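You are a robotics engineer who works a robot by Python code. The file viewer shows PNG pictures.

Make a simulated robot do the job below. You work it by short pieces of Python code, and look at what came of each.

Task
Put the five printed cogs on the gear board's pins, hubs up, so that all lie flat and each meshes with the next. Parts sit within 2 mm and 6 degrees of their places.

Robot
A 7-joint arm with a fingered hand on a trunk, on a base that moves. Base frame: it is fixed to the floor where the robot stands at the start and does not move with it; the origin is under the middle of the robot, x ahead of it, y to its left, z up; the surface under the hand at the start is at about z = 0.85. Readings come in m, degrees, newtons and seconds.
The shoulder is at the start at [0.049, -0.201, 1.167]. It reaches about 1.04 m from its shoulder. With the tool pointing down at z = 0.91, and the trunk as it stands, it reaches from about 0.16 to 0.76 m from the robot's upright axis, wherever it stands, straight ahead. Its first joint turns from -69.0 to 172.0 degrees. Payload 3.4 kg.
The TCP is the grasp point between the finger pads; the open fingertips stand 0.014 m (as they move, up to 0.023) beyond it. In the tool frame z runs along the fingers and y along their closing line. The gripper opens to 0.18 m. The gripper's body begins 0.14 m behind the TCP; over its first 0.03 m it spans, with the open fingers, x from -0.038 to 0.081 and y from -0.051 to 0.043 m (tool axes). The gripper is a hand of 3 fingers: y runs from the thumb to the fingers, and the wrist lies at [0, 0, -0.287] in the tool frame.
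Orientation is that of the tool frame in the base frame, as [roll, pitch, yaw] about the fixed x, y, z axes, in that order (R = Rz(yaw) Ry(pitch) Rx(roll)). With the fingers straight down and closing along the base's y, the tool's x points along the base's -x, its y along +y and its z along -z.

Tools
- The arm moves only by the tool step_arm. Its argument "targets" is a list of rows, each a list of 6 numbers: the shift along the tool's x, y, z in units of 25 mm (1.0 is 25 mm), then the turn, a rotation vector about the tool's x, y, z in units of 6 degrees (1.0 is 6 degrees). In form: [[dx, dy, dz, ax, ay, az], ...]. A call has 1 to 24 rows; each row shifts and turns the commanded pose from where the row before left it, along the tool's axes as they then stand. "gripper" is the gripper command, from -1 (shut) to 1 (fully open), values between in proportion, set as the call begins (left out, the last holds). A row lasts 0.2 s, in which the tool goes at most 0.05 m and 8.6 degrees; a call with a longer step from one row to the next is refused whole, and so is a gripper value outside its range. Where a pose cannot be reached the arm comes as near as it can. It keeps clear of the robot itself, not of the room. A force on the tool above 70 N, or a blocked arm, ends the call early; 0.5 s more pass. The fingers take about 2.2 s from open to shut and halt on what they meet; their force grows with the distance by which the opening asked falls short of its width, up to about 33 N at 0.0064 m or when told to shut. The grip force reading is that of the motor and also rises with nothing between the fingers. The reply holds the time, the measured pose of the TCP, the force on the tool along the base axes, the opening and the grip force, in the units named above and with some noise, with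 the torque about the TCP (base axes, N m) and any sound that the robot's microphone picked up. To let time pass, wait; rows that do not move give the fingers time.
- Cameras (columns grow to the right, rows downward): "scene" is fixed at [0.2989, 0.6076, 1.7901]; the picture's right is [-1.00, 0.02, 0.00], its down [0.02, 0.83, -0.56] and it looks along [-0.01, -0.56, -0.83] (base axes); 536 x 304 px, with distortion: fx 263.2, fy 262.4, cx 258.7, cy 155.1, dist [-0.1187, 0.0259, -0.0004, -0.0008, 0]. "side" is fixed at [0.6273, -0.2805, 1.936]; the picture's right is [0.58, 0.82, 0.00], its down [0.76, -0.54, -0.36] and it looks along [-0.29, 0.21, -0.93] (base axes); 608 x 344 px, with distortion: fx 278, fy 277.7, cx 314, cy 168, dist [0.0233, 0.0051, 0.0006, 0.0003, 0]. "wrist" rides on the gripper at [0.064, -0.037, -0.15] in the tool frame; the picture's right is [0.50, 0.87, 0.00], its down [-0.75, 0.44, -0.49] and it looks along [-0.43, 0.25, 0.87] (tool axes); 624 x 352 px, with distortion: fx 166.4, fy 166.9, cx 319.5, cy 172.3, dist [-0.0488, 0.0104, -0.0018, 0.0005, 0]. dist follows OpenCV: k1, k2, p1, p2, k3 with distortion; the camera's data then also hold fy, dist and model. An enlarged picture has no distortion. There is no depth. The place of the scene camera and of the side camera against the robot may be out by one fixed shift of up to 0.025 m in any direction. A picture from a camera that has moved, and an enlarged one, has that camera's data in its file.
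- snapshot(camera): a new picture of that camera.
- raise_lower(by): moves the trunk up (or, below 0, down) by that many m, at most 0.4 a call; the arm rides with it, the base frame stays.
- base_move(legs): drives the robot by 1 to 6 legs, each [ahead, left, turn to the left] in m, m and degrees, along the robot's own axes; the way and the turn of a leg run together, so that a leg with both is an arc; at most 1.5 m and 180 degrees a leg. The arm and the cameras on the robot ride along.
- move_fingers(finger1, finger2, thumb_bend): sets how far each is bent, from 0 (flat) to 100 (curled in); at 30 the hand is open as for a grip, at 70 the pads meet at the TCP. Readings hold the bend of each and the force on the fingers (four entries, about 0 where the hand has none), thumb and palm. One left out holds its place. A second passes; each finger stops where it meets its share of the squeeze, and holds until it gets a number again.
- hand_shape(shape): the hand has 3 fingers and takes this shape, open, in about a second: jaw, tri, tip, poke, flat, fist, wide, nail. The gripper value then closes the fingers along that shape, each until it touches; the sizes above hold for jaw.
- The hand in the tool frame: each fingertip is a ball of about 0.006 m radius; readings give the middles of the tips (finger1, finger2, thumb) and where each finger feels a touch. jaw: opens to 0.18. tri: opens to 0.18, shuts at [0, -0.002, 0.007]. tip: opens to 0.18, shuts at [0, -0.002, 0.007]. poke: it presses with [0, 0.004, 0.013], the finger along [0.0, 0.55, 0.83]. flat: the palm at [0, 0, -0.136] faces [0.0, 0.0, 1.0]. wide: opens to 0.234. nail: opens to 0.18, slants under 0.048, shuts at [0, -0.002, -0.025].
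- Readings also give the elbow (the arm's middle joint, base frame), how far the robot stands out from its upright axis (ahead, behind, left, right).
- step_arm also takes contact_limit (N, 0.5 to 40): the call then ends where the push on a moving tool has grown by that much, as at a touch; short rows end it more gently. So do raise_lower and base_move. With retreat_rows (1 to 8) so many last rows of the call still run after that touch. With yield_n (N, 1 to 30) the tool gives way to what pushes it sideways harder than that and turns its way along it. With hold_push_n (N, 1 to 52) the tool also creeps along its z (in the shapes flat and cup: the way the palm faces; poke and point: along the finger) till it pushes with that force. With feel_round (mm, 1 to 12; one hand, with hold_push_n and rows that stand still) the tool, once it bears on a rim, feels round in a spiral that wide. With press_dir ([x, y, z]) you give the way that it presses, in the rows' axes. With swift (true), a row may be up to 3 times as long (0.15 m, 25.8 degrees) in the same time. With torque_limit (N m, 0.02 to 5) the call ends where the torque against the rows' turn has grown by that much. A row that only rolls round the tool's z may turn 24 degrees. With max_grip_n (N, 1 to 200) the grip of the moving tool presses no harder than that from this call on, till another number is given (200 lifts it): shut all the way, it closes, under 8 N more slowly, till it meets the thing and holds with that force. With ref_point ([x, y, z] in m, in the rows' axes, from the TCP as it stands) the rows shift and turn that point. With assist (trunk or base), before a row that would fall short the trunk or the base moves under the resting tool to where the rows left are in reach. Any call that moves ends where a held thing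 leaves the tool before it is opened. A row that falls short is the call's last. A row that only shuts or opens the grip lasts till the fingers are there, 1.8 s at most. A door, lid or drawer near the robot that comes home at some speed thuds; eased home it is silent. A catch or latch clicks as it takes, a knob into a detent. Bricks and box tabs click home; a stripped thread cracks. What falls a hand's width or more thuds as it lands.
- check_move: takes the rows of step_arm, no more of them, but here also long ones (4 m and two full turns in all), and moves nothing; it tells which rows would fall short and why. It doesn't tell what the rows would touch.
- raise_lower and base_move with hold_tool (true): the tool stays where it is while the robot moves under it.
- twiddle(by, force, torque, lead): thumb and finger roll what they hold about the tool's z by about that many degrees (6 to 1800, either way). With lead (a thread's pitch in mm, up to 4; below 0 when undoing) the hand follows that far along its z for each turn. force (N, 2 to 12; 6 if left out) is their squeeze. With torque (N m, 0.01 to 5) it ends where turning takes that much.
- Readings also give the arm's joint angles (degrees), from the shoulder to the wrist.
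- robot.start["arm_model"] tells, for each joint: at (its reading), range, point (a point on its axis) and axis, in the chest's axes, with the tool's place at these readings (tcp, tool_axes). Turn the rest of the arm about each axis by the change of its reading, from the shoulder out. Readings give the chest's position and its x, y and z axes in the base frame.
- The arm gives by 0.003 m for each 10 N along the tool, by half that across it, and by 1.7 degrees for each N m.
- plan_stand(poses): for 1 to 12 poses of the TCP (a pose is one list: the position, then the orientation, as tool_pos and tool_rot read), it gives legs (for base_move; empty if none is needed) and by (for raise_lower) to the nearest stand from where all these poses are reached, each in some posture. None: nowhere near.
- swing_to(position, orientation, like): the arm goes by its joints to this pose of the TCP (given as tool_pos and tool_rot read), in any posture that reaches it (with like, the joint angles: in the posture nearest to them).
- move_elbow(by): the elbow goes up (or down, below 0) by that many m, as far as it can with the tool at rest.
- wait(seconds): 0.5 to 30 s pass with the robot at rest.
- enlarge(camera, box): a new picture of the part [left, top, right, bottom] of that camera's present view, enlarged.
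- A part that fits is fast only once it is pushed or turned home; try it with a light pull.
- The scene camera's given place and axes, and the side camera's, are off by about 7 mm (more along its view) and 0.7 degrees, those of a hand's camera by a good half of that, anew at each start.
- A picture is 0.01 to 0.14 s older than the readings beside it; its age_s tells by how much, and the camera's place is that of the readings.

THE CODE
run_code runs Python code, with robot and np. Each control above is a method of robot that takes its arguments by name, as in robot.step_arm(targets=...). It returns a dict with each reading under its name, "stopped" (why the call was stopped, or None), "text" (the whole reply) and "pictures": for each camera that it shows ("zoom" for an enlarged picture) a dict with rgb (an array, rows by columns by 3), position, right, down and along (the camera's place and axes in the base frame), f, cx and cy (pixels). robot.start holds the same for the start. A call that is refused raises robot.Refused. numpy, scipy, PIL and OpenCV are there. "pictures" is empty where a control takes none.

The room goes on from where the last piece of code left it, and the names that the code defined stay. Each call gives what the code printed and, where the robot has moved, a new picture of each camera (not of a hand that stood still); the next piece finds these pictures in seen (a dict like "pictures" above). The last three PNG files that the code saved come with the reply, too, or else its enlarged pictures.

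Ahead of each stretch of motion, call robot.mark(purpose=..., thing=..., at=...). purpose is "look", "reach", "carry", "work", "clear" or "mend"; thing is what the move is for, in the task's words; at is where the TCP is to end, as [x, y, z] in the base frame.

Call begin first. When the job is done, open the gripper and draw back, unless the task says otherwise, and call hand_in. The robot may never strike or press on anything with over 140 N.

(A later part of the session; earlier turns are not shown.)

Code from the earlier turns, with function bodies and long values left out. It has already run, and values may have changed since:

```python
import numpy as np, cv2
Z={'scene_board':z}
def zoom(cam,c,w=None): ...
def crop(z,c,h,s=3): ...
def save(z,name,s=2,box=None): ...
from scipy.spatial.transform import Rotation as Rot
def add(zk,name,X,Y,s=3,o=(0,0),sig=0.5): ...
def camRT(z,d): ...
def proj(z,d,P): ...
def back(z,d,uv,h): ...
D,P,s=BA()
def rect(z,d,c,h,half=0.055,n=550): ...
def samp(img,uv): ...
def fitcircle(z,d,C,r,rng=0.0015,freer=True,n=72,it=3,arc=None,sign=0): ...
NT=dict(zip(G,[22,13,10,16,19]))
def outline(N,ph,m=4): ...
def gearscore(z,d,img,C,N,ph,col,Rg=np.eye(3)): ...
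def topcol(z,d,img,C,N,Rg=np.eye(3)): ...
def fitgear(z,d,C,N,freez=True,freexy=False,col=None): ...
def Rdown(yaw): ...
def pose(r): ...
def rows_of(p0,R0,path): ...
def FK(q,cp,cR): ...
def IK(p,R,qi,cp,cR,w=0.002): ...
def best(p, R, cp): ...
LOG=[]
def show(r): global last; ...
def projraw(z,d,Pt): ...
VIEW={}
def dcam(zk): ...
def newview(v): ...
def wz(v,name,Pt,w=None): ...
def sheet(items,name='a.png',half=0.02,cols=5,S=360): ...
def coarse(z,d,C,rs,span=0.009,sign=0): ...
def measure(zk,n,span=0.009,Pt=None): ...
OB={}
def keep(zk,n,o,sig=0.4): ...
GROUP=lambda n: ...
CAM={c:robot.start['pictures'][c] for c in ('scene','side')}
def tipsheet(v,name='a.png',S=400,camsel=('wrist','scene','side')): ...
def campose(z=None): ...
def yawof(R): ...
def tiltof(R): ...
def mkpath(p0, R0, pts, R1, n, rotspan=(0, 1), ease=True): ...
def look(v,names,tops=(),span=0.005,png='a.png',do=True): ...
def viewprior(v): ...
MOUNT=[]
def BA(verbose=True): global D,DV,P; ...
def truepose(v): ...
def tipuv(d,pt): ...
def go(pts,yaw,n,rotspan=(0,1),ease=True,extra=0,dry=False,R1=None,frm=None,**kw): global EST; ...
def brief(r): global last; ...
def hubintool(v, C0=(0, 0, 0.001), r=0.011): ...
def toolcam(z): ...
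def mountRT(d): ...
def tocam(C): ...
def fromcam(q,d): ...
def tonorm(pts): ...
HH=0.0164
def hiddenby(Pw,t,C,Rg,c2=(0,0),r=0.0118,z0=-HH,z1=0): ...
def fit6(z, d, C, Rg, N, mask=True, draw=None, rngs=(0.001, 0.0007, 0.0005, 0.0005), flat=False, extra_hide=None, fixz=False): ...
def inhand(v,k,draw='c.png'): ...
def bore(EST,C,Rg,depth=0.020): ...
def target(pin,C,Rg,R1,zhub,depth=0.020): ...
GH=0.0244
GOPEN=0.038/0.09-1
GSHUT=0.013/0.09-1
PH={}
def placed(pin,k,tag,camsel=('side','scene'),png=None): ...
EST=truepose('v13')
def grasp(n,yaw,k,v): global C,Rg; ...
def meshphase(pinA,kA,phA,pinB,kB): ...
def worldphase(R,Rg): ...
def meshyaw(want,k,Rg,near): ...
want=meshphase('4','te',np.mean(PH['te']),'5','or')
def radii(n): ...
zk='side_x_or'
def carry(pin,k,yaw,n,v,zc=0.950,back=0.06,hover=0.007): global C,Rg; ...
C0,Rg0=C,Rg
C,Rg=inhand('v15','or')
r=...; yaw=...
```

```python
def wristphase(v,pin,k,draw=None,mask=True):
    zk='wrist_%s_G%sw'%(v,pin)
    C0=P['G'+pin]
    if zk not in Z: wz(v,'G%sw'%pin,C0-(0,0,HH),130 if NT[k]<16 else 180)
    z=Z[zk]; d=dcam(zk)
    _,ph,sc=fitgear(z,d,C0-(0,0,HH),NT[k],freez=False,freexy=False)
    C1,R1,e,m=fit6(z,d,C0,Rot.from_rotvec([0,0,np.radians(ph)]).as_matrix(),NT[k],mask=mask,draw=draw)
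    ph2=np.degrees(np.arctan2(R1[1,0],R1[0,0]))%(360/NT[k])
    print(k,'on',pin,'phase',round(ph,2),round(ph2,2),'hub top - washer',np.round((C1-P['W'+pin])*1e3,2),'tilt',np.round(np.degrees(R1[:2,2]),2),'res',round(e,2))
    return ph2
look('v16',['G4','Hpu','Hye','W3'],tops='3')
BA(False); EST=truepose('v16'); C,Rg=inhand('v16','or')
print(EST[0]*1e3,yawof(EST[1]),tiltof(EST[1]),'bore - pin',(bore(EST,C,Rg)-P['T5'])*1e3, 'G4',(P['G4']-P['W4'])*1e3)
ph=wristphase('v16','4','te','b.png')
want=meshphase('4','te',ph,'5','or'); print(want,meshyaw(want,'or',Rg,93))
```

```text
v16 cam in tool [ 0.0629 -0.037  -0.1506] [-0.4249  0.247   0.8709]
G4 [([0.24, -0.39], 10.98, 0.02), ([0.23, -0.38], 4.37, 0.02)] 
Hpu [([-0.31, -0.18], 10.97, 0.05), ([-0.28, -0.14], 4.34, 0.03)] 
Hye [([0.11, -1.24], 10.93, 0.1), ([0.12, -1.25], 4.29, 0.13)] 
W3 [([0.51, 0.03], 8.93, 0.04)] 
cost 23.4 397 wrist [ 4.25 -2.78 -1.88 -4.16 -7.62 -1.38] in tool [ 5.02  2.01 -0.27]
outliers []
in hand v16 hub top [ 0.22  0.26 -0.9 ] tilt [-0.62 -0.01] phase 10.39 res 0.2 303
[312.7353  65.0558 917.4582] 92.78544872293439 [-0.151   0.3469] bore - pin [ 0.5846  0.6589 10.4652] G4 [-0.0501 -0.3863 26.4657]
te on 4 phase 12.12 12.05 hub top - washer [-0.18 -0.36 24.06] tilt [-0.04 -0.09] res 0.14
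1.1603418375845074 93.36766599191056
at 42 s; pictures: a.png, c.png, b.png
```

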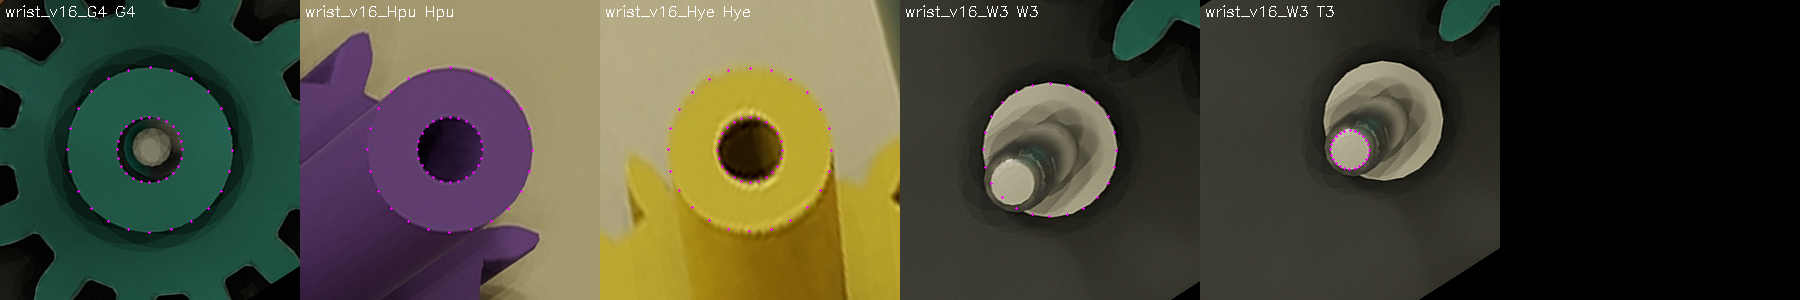

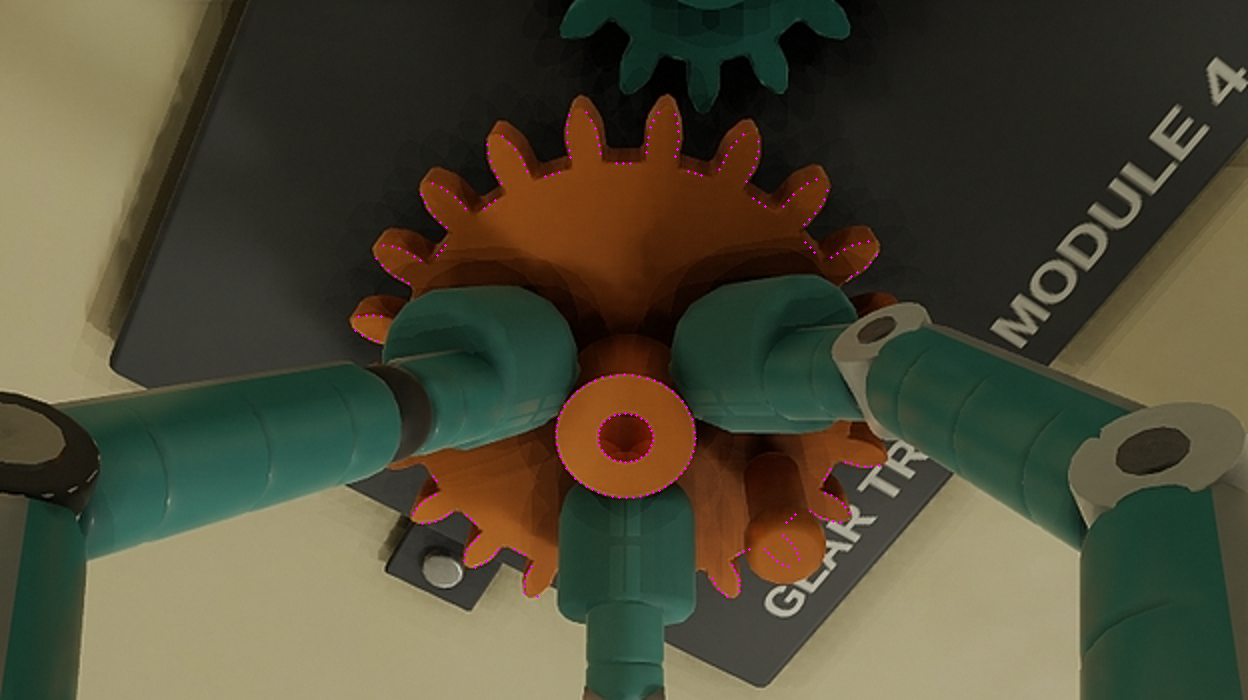

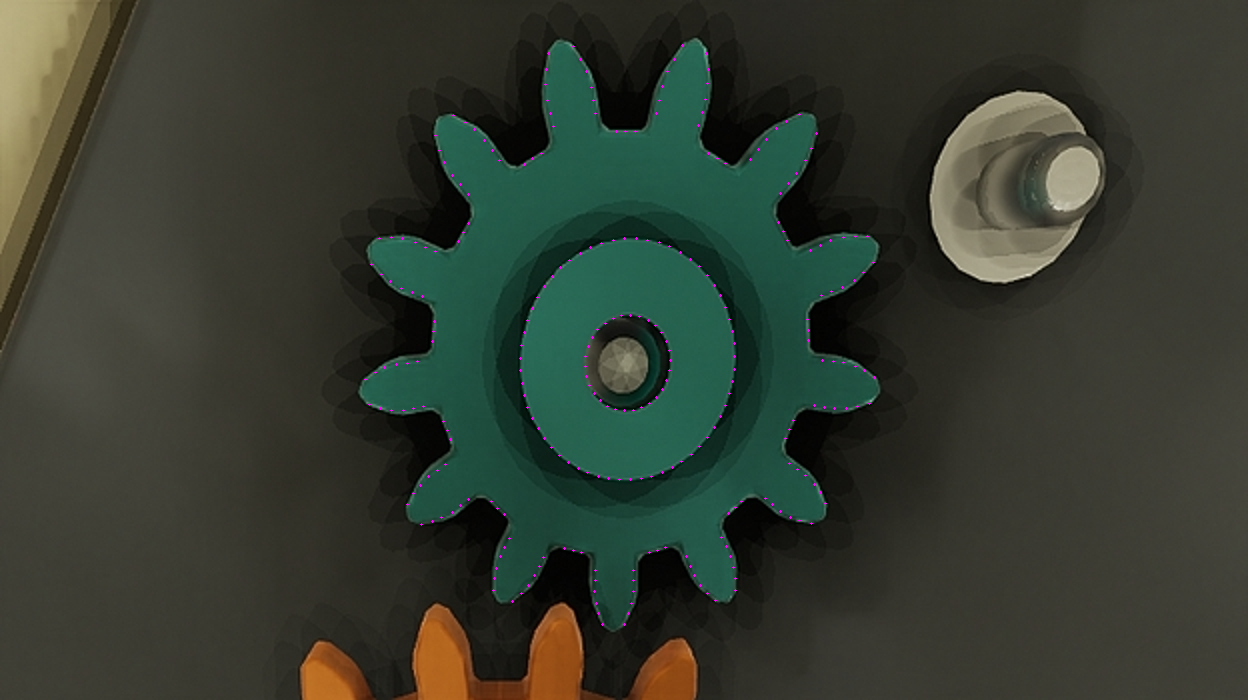

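```python
GH=0.0242
MOUNT.append(lambda D_,P_:np.array([(P_['G4'][2]-P_['W4'][2]-GH)/0.0002]))
def insert(pin,yaw):
    t1=target(pin,C,Rg,Rdown(yaw),P['T'+pin][2]+GH+0.002)
    t2=target(pin,C,Rg,Rdown(yaw),P['W'+pin][2]+GH-0.0025)
    p0,R0=EST; R1=Rdown(yaw)
    path=[(np.r_[t1[:2],(p0[2]+t1[2])/2],R1),(t1,R1)]+[(t1+(t2-t1)*s,R1) for s in (0.12,0.28,0.44,0.58,0.72,0.84,0.93,1.0)]
    r=robot.step_arm(targets=rows_of(p0,R0,path),contact_limit=4); brief(r); return r
yaw=meshyaw(want,'or',Rg,93)
r=insert('5',yaw)
look('v17',['G4','Hpu','Hye','W3'],tops='3')
BA(False); EST=truepose('v17'); C,Rg=inhand('v17','or'); print(EST[0]*1e3,'hub top over washer',(bore(EST,C,Rg,0)-P['W5'])*1e3)
```

```text
time_s: 44.9 | tool_pos: [0.313, 0.064, 0.8875] | tool_rot: [-179.9, -0.1, -86.6] | wrist_force: [-0.6, -1.1, 3.0] | torque: [0.02, 0.02, -0.02] | opening: 0.0206 | grasp_force: 5.9 | bend: [66.0, 67.0, 65.0] | finger forces: [5.8, 4.9, 0.0, 0.0, 3.0, 0.0] | fingertips: [[0.0126, 0.0081, 0.0052], [-0.0123, 0.0072, 0.0072], [0.0, -0.015, 0.0053]] | touch: [[0.009, 0.0061, 0.0057], [-0.0076, 0.0062, 0.0075], [0.0013, -0.0113, 0.0056]] | joint angles: [92.6, 14.5, -85.9, 119.0, -91.2, 94.6, 101.0]
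v17 cam in tool [ 0.0629 -0.0358 -0.1503] [-0.4252  0.243   0.8719]
G4 [([-0.13, -0.08], 10.85, 0.02), ([-0.14, -0.09], 4.32, 0.02)] 
Hye [([-0.38, -1.64], 10.41, 0.18), ([-0.07, -1.44], 4.11, 0.15)] REJ
W3 [([-0.21, -0.18], 8.95, 0.04)] 
cost 23.7 410 wrist [ 4.24 -2.77 -1.89 -4.19 -7.66 -1.32] in tool [ 5.01  2.   -0.28]
outliers []
in hand v17 hub top [ 0.5   0.49 -1.18] tilt [ 0.22 -0.32] phase 10.56 res 0.23 304
[312.4066  64.9244 887.5321] hub top over washer [ 0.0322  0.4198 23.279 ]
at 45 s; pictures: scene, wrist, side, a.png, c.png
```

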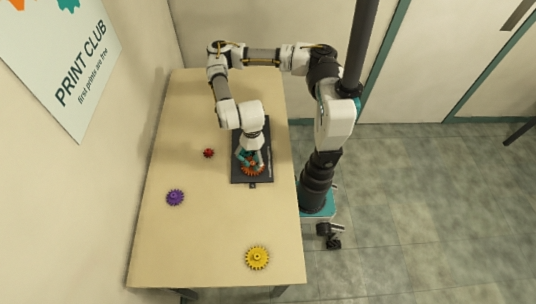

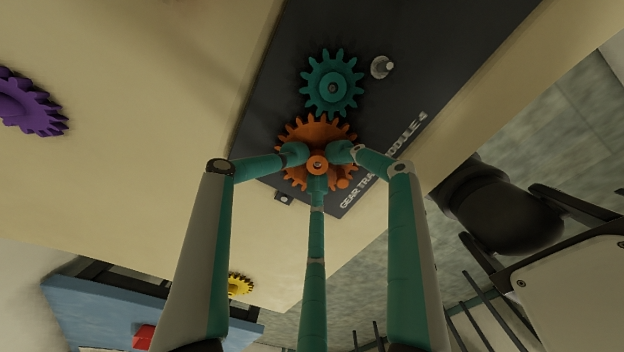

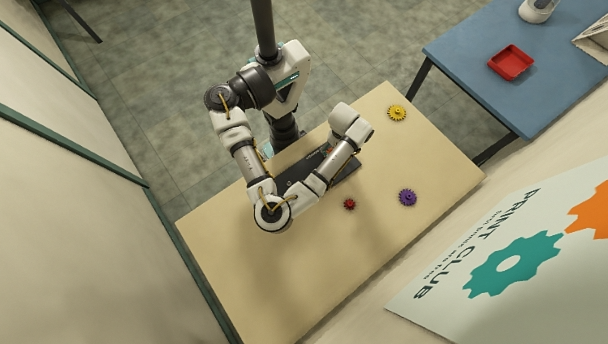

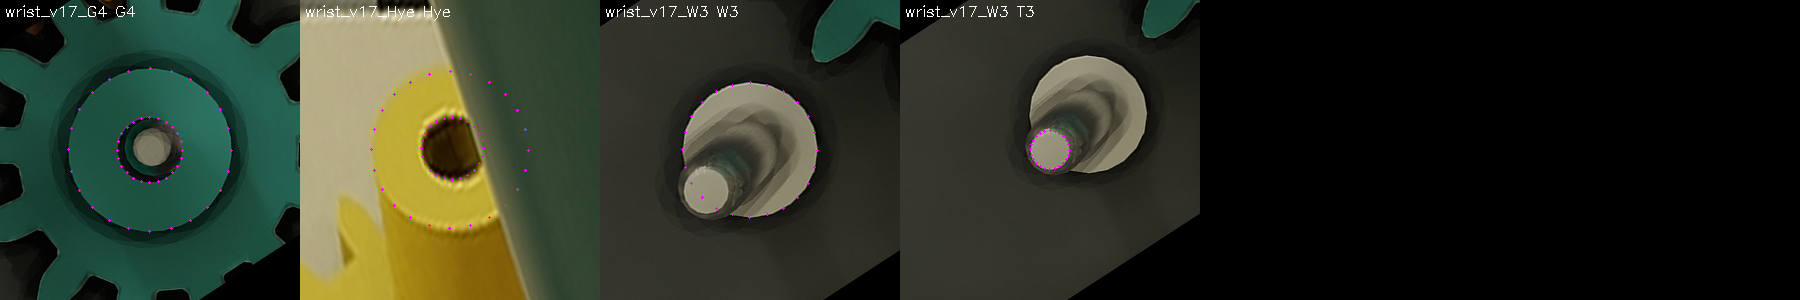

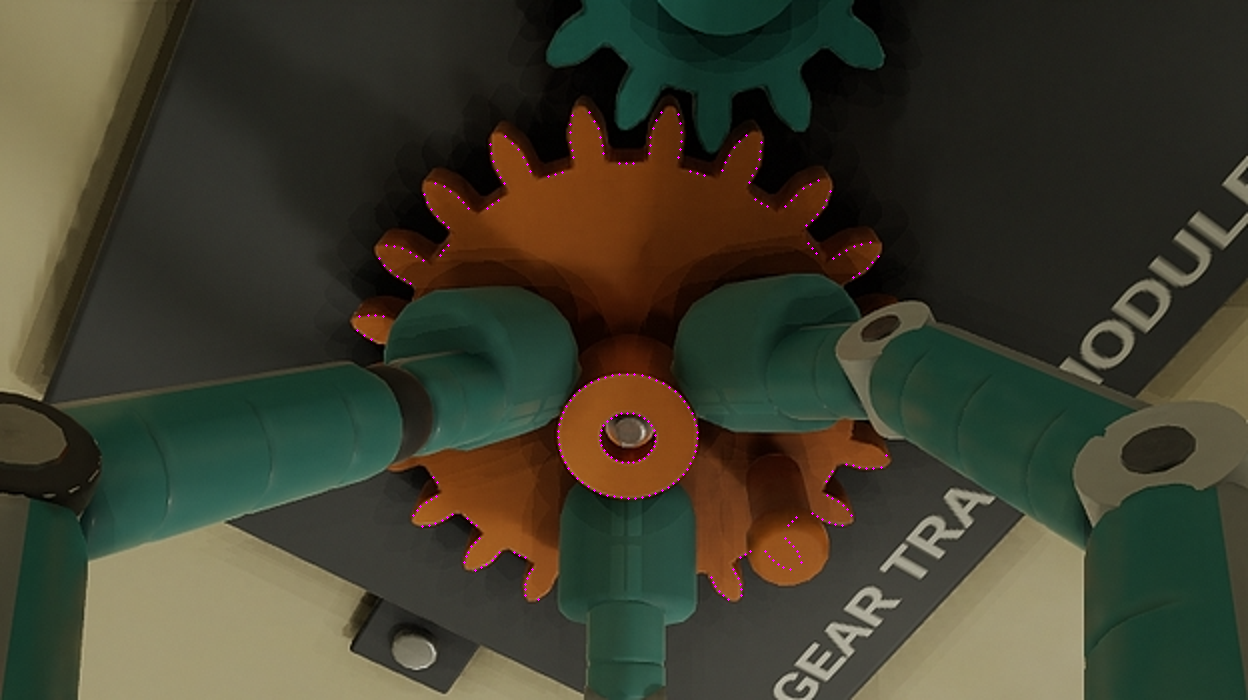

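```python
PH['te']=wristphase('v17','4','te')
want=meshphase('4','te',PH['te'],'3','re'); dlt=(want-1.85+18)%36-18; yawp=83-dlt; print(want,dlt,yawp)
robot.mark(purpose='clear',thing='orange cog',at=[float(v) for v in EST[0]+(0,0,0.035)])
brief(robot.step_arm(targets=[[0.]*6]*1,gripper=GOPEN))
h=P['Hre']; p=EST[0]
robot.mark(purpose='reach',thing='red cog',at=[float(v) for v in h])
pts=[p+(0,0,0.032),p+(0.002,0,0.058),h+(-0.03,0.012,0.068),h+(0,0,0.05),h+(0,0,0.024)]
path=go(pts,yawp,12,dry=True); print(np.array([q for q,_ in path])[:5]-p)
r=go(pts,yawp,12,rotspan=(0.2,0.85),extra=1)
```

```text
te on 4 phase 12.17 12.09 hub top - washer [-0.16 -0.34 24.24] tilt [ 0.05 -0.02] res 0.13
34.50249155086502 -3.3475084491349847 86.34750844913498
time_s: 46.5 | tool_pos: [0.313, 0.0642, 0.8874] | tool_rot: [-179.9, -0.1, -86.6] | wrist_force: [0.0, 0.0, 4.5] | mean force: [0.06, 0.1, 2.57] | torque: [0.01, 0.06, 0.01] | opening: 0.0399 | grasp_force: 0.2 | bend: [61.0, 60.0, 62.0] | finger forces: [1.4, 2.2, 0.0, 0.0, 0.3, 0.0] | fingertips: [[0.0241, 0.0139, 0.0069], [-0.0254, 0.0135, 0.008], [-0.0005, -0.0251, 0.0077]] | touch: [[0.0241, 0.013, 0.015], [-0.0248, 0.0137, 0.0145], [0.0025, -0.0266, 0.0136]] | joint angles: [92.6, 14.6, -85.9, 119.0, -91.1, 94.6, 101.0]
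max step mm 26.08869280892539 deg 0.69858083240671
every row is in reach
fingertips at the last pose, as now bent (base frame): [[0.485, -0.033, 0.892], [0.488, 0.016, 0.892], [0.525, -0.011, 0.892]]
[[ 0.     -0.      0.0087]
 [ 0.0012 -0.0004  0.026 ]
 [ 0.0145 -0.0053  0.0467]
 [ 0.0379 -0.0144  0.0533]
 [ 0.062  -0.0239  0.0556]]
time_s: 49.4 | tool_pos: [0.5001, -0.0087, 0.8995] | tool_rot: [179.9, 0.1, -93.7] | wrist_force: [-0.7, 0.7, -0.7] | torque: [-0.01, 0.01, -0.01] | opening: 0.0391 | grasp_force: 0.1 | bend: [62.0, 62.0, 61.0] | finger forces: [0.0, 0.0, 0.0, 0.1, 0.0, 0.0] | fingertips: [[0.0217, 0.0139, 0.0071], [-0.0228, 0.0127, 0.0073], [-0.0005, -0.0251, 0.0077]] | joint angles: [92.7, 27.3, -83.1, 97.2, -91.9, 96.0, 73.3]
mean reading [500.19  -8.98 899.69] yaw 86.31 tilt [-0.05 -0.04] err mm [ 0.32 -0.07 -0.78]
at 49 s; pictures: scene, wrist, side, 249_zoom.png
```

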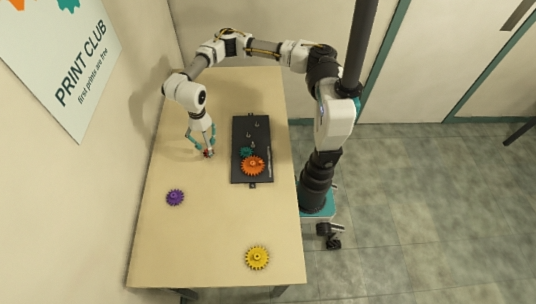

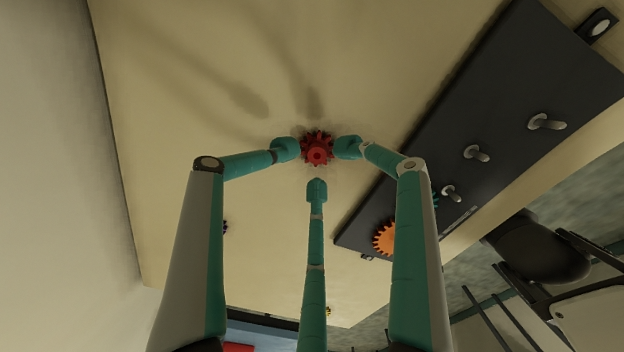

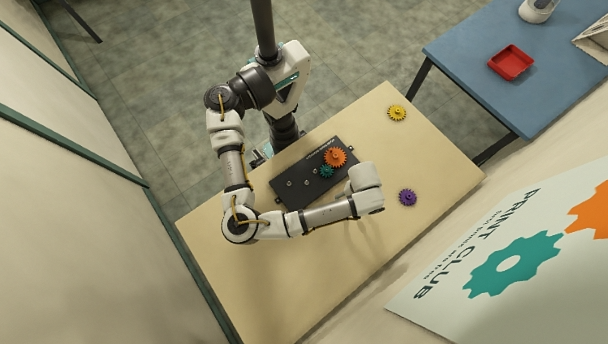

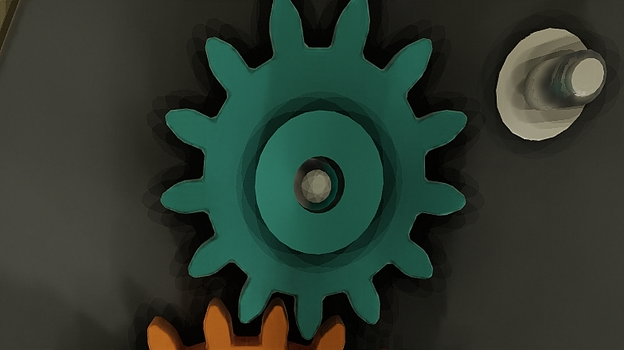

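```python
PH['te']=np.mean(placed('4','te','b')); PH['or']=np.mean(placed('5','or','b'))
look('v18',['Hre','W1','W2','W3'],tops='123')
BA(False); EST=truepose('v18'); print(EST[0]*1e3,P['Hre']*1e3)
def grasp(n,yaw,k,v):
    global C,Rg
    h=P[n]; t=h-Rdown(yaw).apply([0.0003,0.0002,-0.0006])
    r=go([t],yaw,4,contact_limit=4)
    if r['stopped']: return False
    r=robot.step_arm(targets=[[0.]*6]*2,gripper=GSHUT,max_grip_n=6); brief(r)
    newview(v); C,Rg=inhand(v,k); return True
grasp('Hre',yawp,'re','v19')
```

```text
te side phase 11.99 12.01 score 0.92 offset [-0.39 -0.13 -0.  ]
te scene phase 12.07 12.01 score 0.9 offset [ 0.07 -1.03 -0.  ]
or side phase 0.81 0.72 score 0.98 offset [ 0.04 -0.09 -0.  ]
or scene phase 0.69 0.72 score 0.99 offset [ 0.41 -0.88 -0.  ]
v18 cam in tool [ 0.0643 -0.0371 -0.1506] [-0.4243  0.2455  0.8716]
Hre [([0.3, 0.1], 10.98, 0.04), ([0.31, 0.1], 4.37, 0.02)] 
W1 [([0.17, -0.02], 8.97, 0.05)] 
W2 [([0.27, 0.03], 8.96, 0.04)] 
W3 [([0.31, -0.13], 8.9, 0.06)] 
cost 27.2 430 wrist [ 4.25 -2.75 -1.88 -4.09 -7.69 -1.35] in tool [ 5.    2.02 -0.28]
outliers []
[500.063   -9.3302 899.9503] [499.9078  -8.8062 876.3761]
time_s: 50.9 | tool_pos: [0.5, -0.0095, 0.8756] | tool_rot: [179.9, 0.1, -93.7] | wrist_force: [-0.6, -0.8, -0.1] | torque: [-0.02, -0.02, -0.01] | opening: 0.0391 | grasp_force: 0.2 | bend: [62.0, 62.0, 61.0] | finger forces: [0.0, 0.0, 0.0, 0.1, 0.1, 0.0] | fingertips: [[0.0217, 0.0139, 0.0071], [-0.0228, 0.0127, 0.0073], [-0.0005, -0.0251, 0.0077]] | joint angles: [90.8, 27.4, -84.2, 97.2, -93.9, 94.2, 73.2]
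mean reading [500.15  -9.17 875.45] yaw 86.29 tilt [-0.09  0.05] err mm [ 0.02 -0.65 -0.32]
time_s: 52.0 | tool_pos: [0.5, -0.0096, 0.8754] | tool_rot: [179.9, 0.2, -93.7] | wrist_force: [0.4, -0.4, -0.3] | mean force: [-0.24, 0.17, -0.09] | torque: [-0.03, 0.0, -0.03] | opening: 0.0212 | grasp_force: 5.3 | bend: [66.0, 67.0, 65.0] | finger forces: [4.7, 4.5, 0.1, 0.0, 4.6, 0.0] | fingertips: [[0.0131, 0.0085, 0.007], [-0.0125, 0.0065, 0.0055], [0.0004, -0.0152, 0.0061]] | touch: [[0.0091, 0.0058, 0.0072], [-0.009, 0.0057, 0.0072], [0.0009, -0.0093, 0.0059]] | joint angles: [90.8, 27.4, -84.3, 97.3, -93.9, 94.1, 73.2]
v19 cam in tool [ 0.0631 -0.0372 -0.1499] [-0.4243  0.2458  0.8715]
in hand v19 hub top [ 0.29  0.44 -1.52] tilt [1.03 0.77] phase 12.0 res 0.12 127
at 52 s; pictures: scene, wrist, side, a.png, c.png
```

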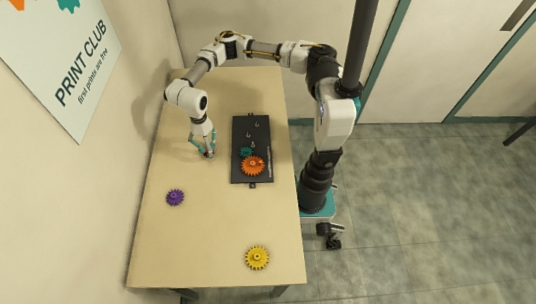

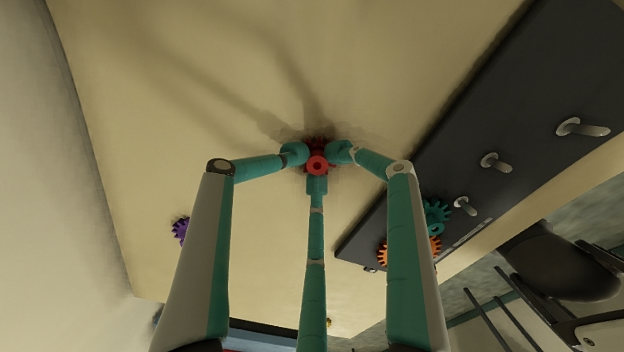

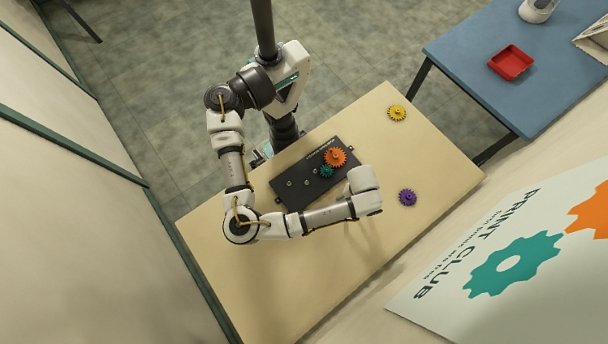

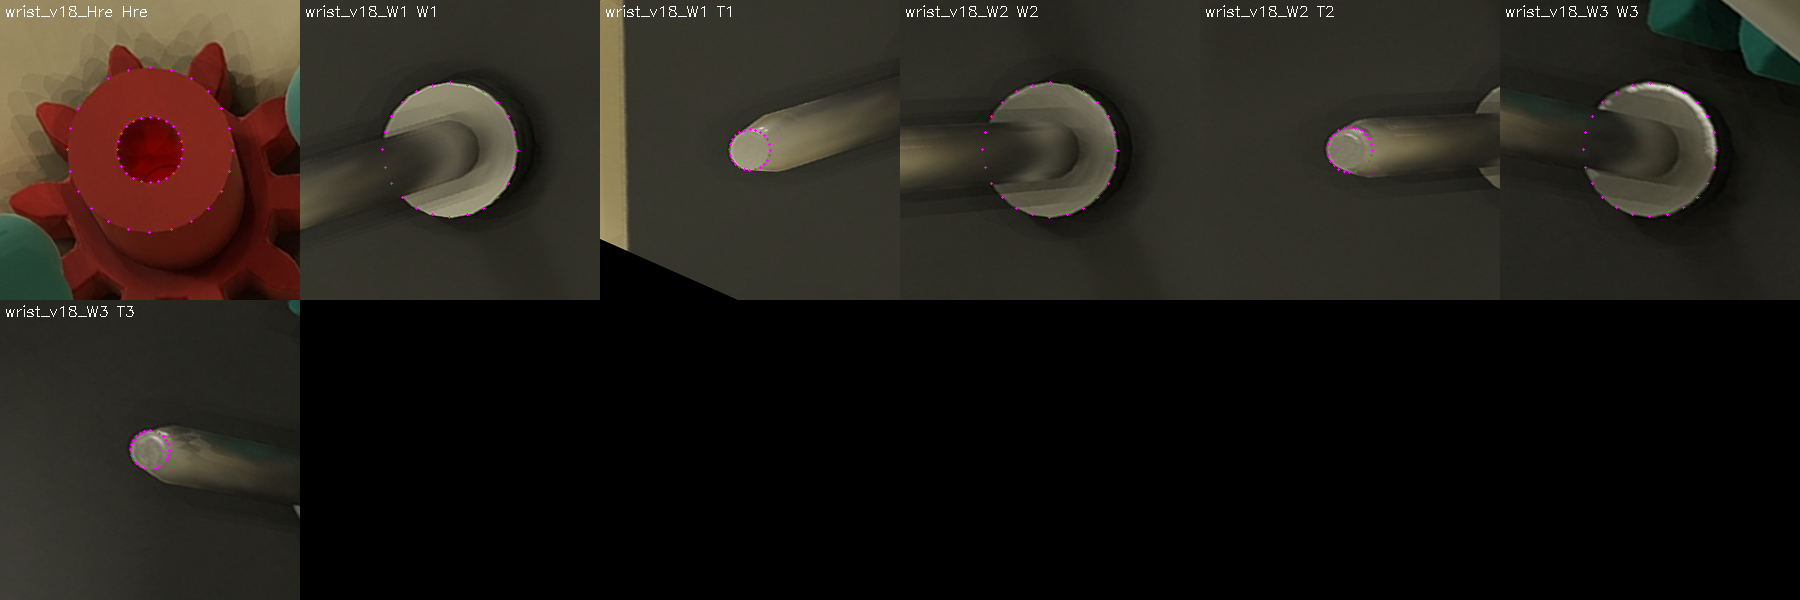

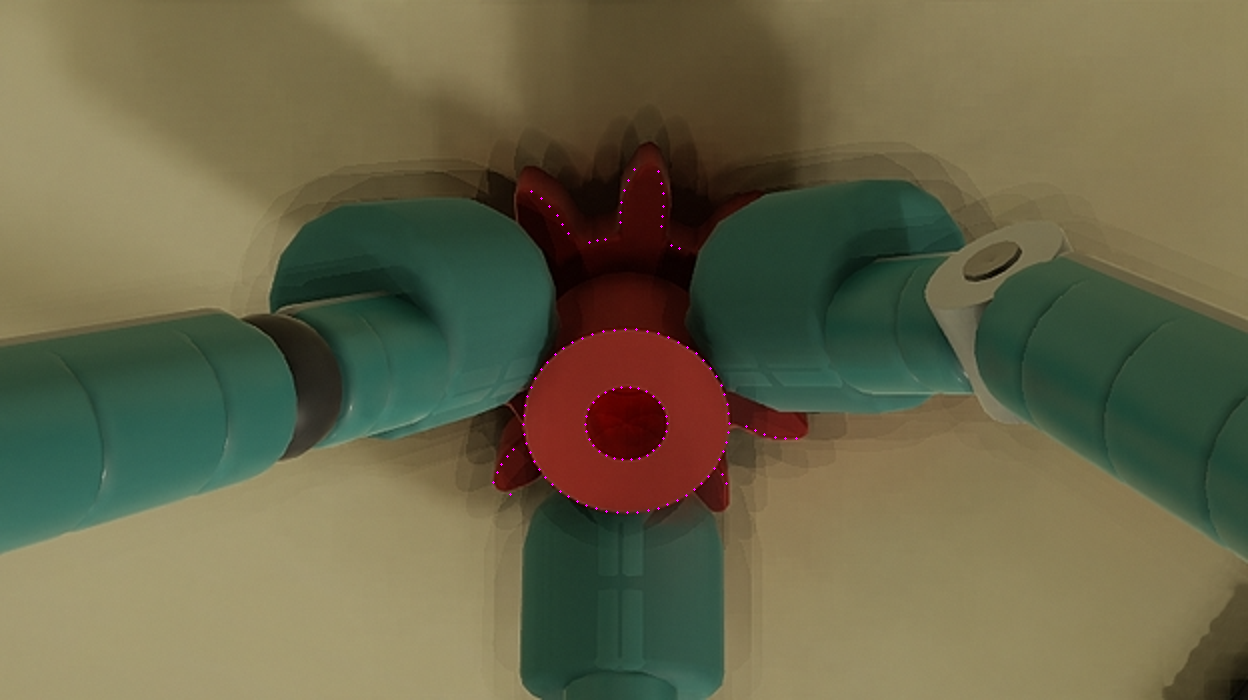

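```python
want=meshphase('4','te',PH['te'],'3','re'); yaw=meshyaw(want,'re',Rg,83); print(yaw)
robot.mark(purpose='carry',thing='red cog',at=[float(v) for v in P['W3']+(0,0,GH-0.001)])
pts=carry('3','re',yaw,16,'v20',zc=0.945,back=0.04)
r=go(pts,yaw,16,rotspan=(0.1,0.85),extra=1)
if not r['stopped']:
    P['G5']=P['W5']+(0,0,GH)
    look('v20',['G4','W1','W2','Hre'][:3]+['Hpu','Hye'],tops='12')
    BA(False); EST=truepose('v20'); C,Rg=inhand('v20','re')
    print(EST[0]*1e3,yawof(EST[1]),tiltof(EST[1]),'bore - pin',(bore(EST,C,Rg)-P['T3'])*1e3,meshyaw(want,'re',Rg,83))
```

```text
82.66850386652143
max step mm 17.480526972280863 deg 0.35038138882034586
every row is in reach
fingertips at the last pose, as now bent (base frame): [[0.303, -0.05, 0.91], [0.307, -0.025, 0.911], [0.327, -0.04, 0.911]]
time_s: 55.7 | tool_pos: [0.3123, -0.0381, 0.9172] | tool_rot: [179.8, -0.1, -97.4] | wrist_force: [-0.3, 0.0, -0.2] | torque: [-0.01, 0.02, 0.0] | opening: 0.0216 | grasp_force: 5.6 | bend: [66.0, 66.0, 65.0] | finger forces: [5.6, 4.9, 0.0, 0.0, 4.2, 0.1] | fingertips: [[0.0133, 0.0082, 0.0061], [-0.0122, 0.0077, 0.0063], [0.0005, -0.0143, 0.0061]] | touch: [[0.0092, 0.0055, 0.0065], [-0.008, 0.0072, 0.0059], [0.001, -0.0098, 0.0059]] | joint angles: [93.7, 31.9, -81.5, 129.7, -86.3, 97.1, 105.3]
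mean reading [312.01 -38.03 918.11] yaw 82.63 tilt [-0.27 -0.17] err mm [-0.06  0.47  0.56]
v20 cam in tool [ 0.0637 -0.0366 -0.1519] [-0.4247  0.2471  0.871 ]
G4 [([-0.18, 0.6], 11.07, 0.09), ([-0.2, 0.67], 4.31, 0.08)] 
W1 [([-0.79, -1.22], 9.02, 0.04)] 
W2 [([-0.39, -0.72], 9.01, 0.04)] 
Hpu [([0.53, 0.14], 10.98, 0.09), ([0.56, 0.14], 4.34, 0.09)] 
Hye [([-0.45, 2.11], 11.02, 0.16), ([-0.62, 2.2], 4.27, 0.12)] 
cost 31.7 450 wrist [ 4.23 -2.73 -1.88 -4.02 -7.68 -1.51] in tool [ 4.98  2.02 -0.29]
outliers []
in hand v20 hub top [ 0.35  1.   -1.59] tilt [0.85 0.98] phase 10.4 res 0.12 126
[311.9251 -37.3396 917.2537] 82.62996173821492 [-0.1284 -0.0762] bore - pin [-0.6895  1.1451 10.9054] 81.06414848261298
at 56 s; pictures: scene, wrist, side, a.png, c.png
```

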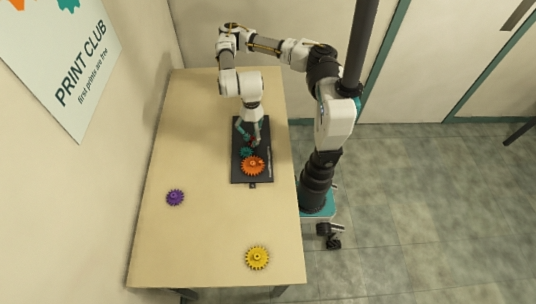

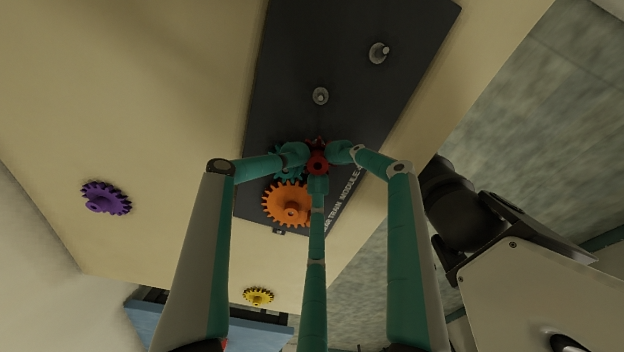

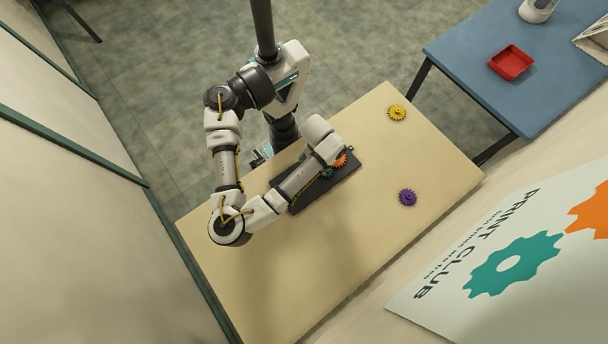

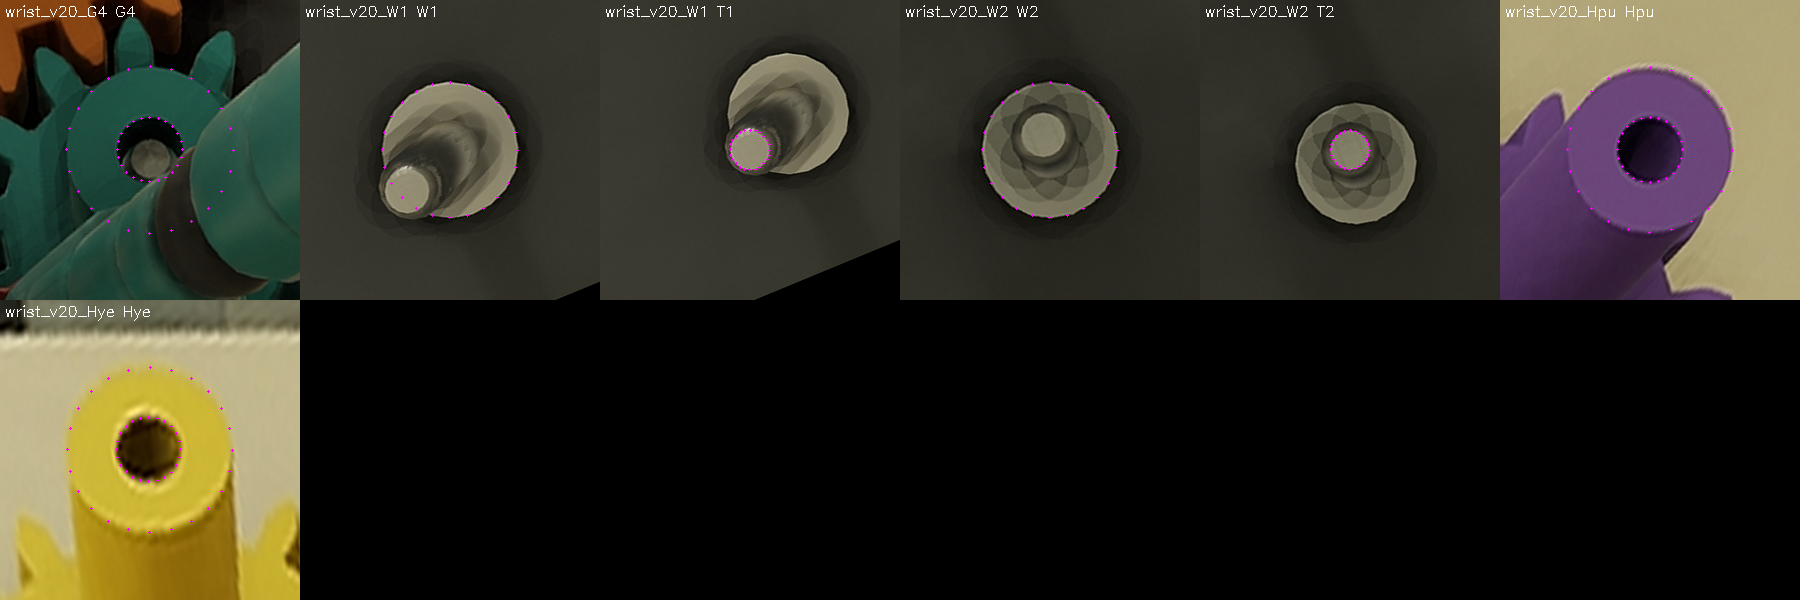

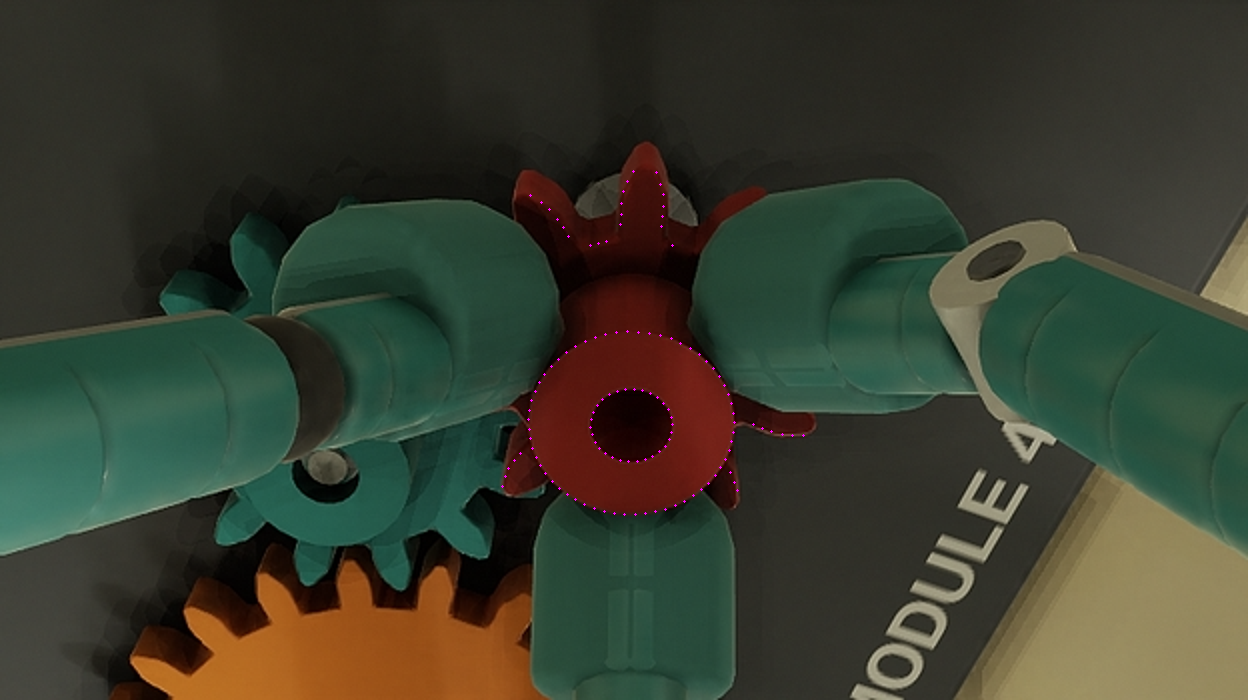

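```python
OB.pop(('wrist_v20_G4','G4'),None); BA(False); EST=truepose('v20'); print((bore(EST,C,Rg)-P['T3'])*1e3)
def insert(pin,yaw):
    t1=target(pin,C,Rg,Rdown(yaw),P['T'+pin][2]+GH+0.002)
    t2=target(pin,C,Rg,Rdown(yaw),P['W'+pin][2]+GH-0.0015)
    p0,R0=EST; R1=Rdown(yaw)
    path=[(np.r_[t1[:2],(p0[2]+t1[2])/2],R1),(t1,R1)]+[(t1+(t2-t1)*s,R1) for s in (0.12,0.28,0.44,0.58,0.72,0.84,0.93,1.0)]
    r=robot.step_arm(targets=rows_of(p0,R0,path),contact_limit=4); brief(r); return r
yaw=meshyaw(want,'re',Rg,83)
r=insert('3',yaw)
look('v21',['W1','W2','Hpu','Hye'],tops='12')
BA(False); EST=truepose('v21'); C,Rg=inhand('v21','re'); print(EST[0]*1e3,'hub top over washer',(bore(EST,C,Rg,0)-P['W3'])*1e3,worldphase(EST[1],Rg)%36,want)
```

```text
cost 28.7 448 wrist [ 4.25 -2.73 -1.88 -4.   -7.8  -1.51] in tool [ 4.98  2.03 -0.29]
outliers []
[-0.6494  1.1908 11.1767]
time_s: 58.0 | tool_pos: [0.3121, -0.0394, 0.8877] | tool_rot: [-179.7, 0.1, -98.8] | wrist_force: [-0.4, 1.3, 2.7] | torque: [0.0, -0.02, 0.01] | opening: 0.0211 | grasp_force: 5.6 | bend: [67.0, 66.0, 66.0] | finger forces: [5.3, 6.0, 0.0, 0.0, 4.3, 0.0] | fingertips: [[0.012, 0.0083, 0.0052], [-0.0133, 0.0082, 0.006], [0.0002, -0.0137, 0.0072]] | touch: [[0.0083, 0.0063, 0.0066], [-0.0092, 0.0063, 0.0057], [-0.0001, -0.0097, 0.0069]] | joint angles: [90.9, 32.6, -83.9, 130.5, -90.9, 95.5, 106.4]
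v21 cam in tool [ 0.0624 -0.0381 -0.1501] [-0.4254  0.2464  0.8708]
W1 [([1.12, 1.04], 8.93, 0.04)] 
W2 [([1.03, 1.04], 8.94, 0.02)] 
Hpu [([1.27, 1.96], 10.99, 0.09), ([1.31, 2.0], 4.34, 0.07)] 
Hye [([0.45, 1.73], 11.05, 0.19), ([0.48, 1.61], 4.25, 0.18)] 
cost 29.4 466 wrist [ 4.25 -2.72 -1.88 -3.97 -7.78 -1.37] in tool [ 4.98  2.04 -0.3 ]
outliers []
in hand v21 hub top [-0.51  0.75 -1.54] tilt [ 0.92 -0.71] phase 12.29 res 0.15 123
[312.4602 -39.0408 887.7527] hub top over washer [-0.1635  0.0196 23.8204] 32.86830142387909 34.66596372940661
at 58 s; pictures: scene, wrist, side, a.png, c.png
```

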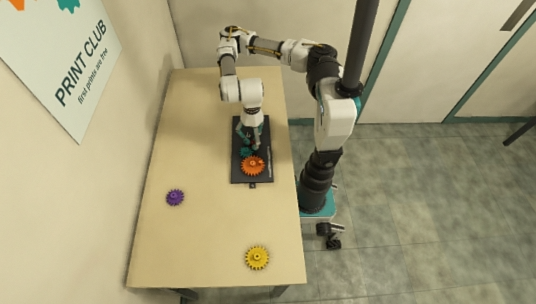

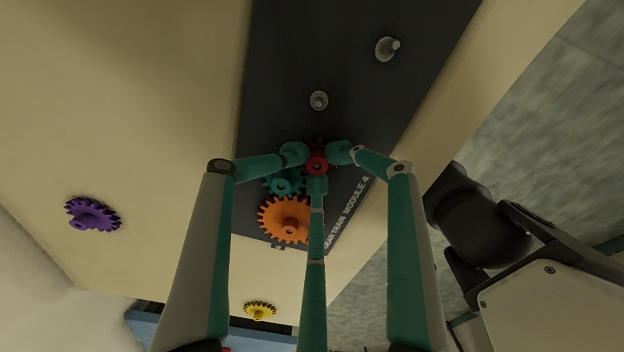

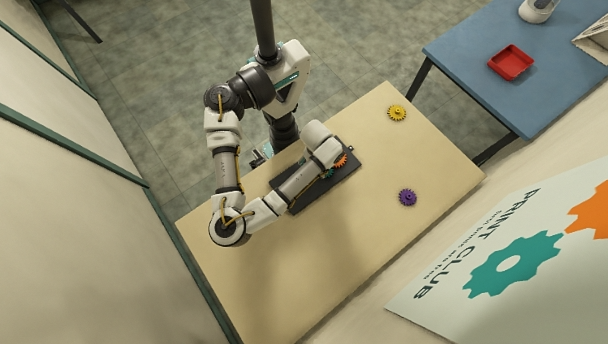

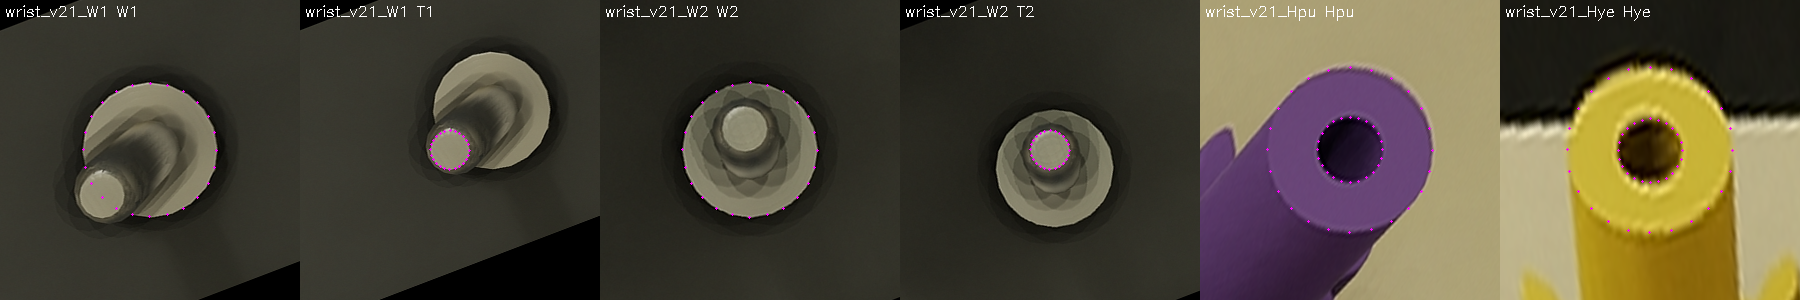

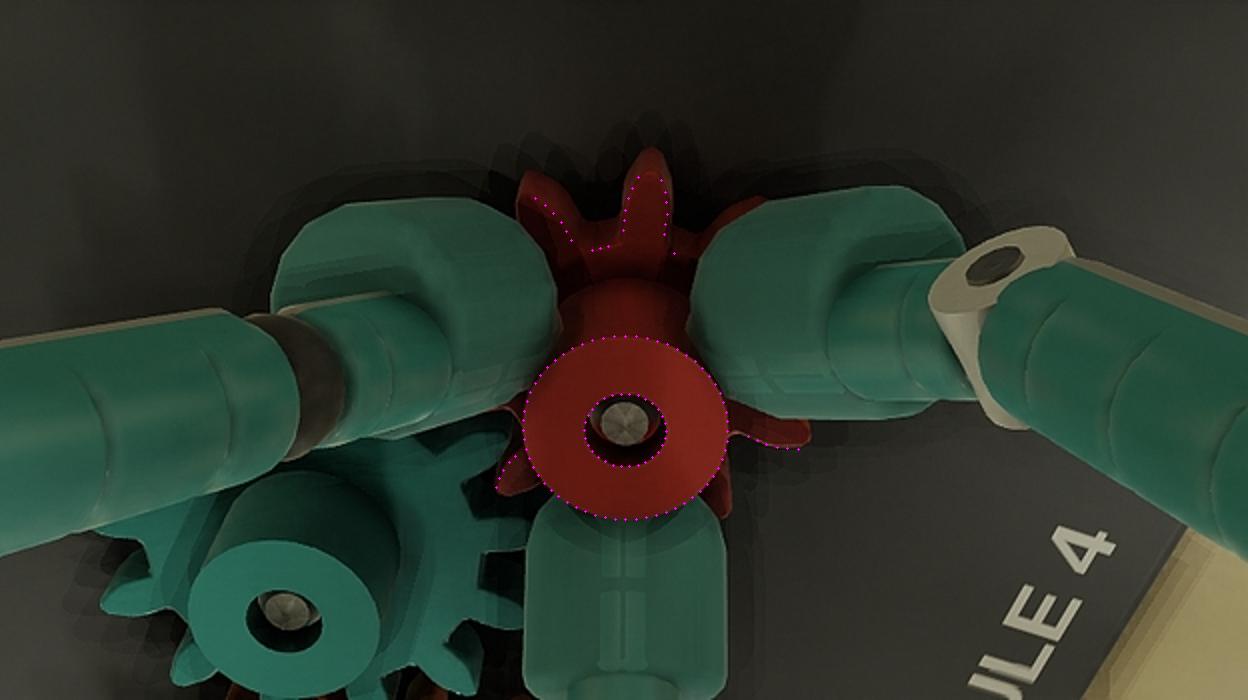

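```python
def backraw(c,uv,h):
    z=CAM[c]; K=np.array([[z['f'],0,z['cx']],[0,z['fy'],z['cy']],[0,0,1]])
    xy=cv2.undistortPoints(np.array(uv,float).reshape(-1,1,2),K,np.array(z['dist'])).reshape(-1,2)
    return back(dict(z,f=1,cx=0,cy=0),D[c],xy,h)
print('table corners',backraw('scene',[(283,67),(306,283),(127,287),(171,69)],0.852))
print('table leg foot / base parts on floor',backraw('scene',[(333,245),(337,218),(322,228)],0.03))
print(LOG[-1]['stands out'])
up=np.array([0,0,0.07])
for b in [(0,0.11),(0,0.14),(-0.02,0.12),(-0.03,0.14),(-0.04,0.16),(0,0.17)]:
    s=np.array([*b,0]); Y=P['Hye']-s; U=P['Hpu']-s; A=P['W2']+(0,0,0.024)-s; B=P['W1']+(0,0,0.024)-s
    path=[(EST[0]+up,Rdown(85)),(Y+up,Rdown(90)),(Y,Rdown(90)),(Y+up,Rdown(90)),(A+up,Rdown(70)),(A,Rdown(70)),(A+up,Rdown(70)),(U+up,Rdown(70)),(U,Rdown(70)),(U+up,Rdown(70)),(B+up,Rdown(70)),(B,Rdown(70))]
    print(b,robot.check_move(targets=rows_of(*EST,path))['text'].split('\n')[0])
```

```text
table corners [[ 0.1449 -0.5801  0.852 ]
 [ 0.1398  0.5064  0.852 ]
 [ 0.7297  0.5203  0.852 ]
 [ 0.7654 -0.5781  0.852 ]]
table leg foot / base parts on floor [[-0.2044  0.1812  0.03  ]
 [-0.2616 -0.0058  0.03  ]
 [-0.1458  0.0626  0.03  ]]
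[0.459, 0.256, 0.237, 0.453]
(0, 0.11) every row is in reach
(0, 0.14) every row is in reach
(-0.02, 0.12) every row is in reach
(-0.03, 0.14) every row is in reach
(-0.04, 0.16) every row is in reach
(0, 0.17) every row is in reach
at 58 s; pictures: scene, wrist, side
```

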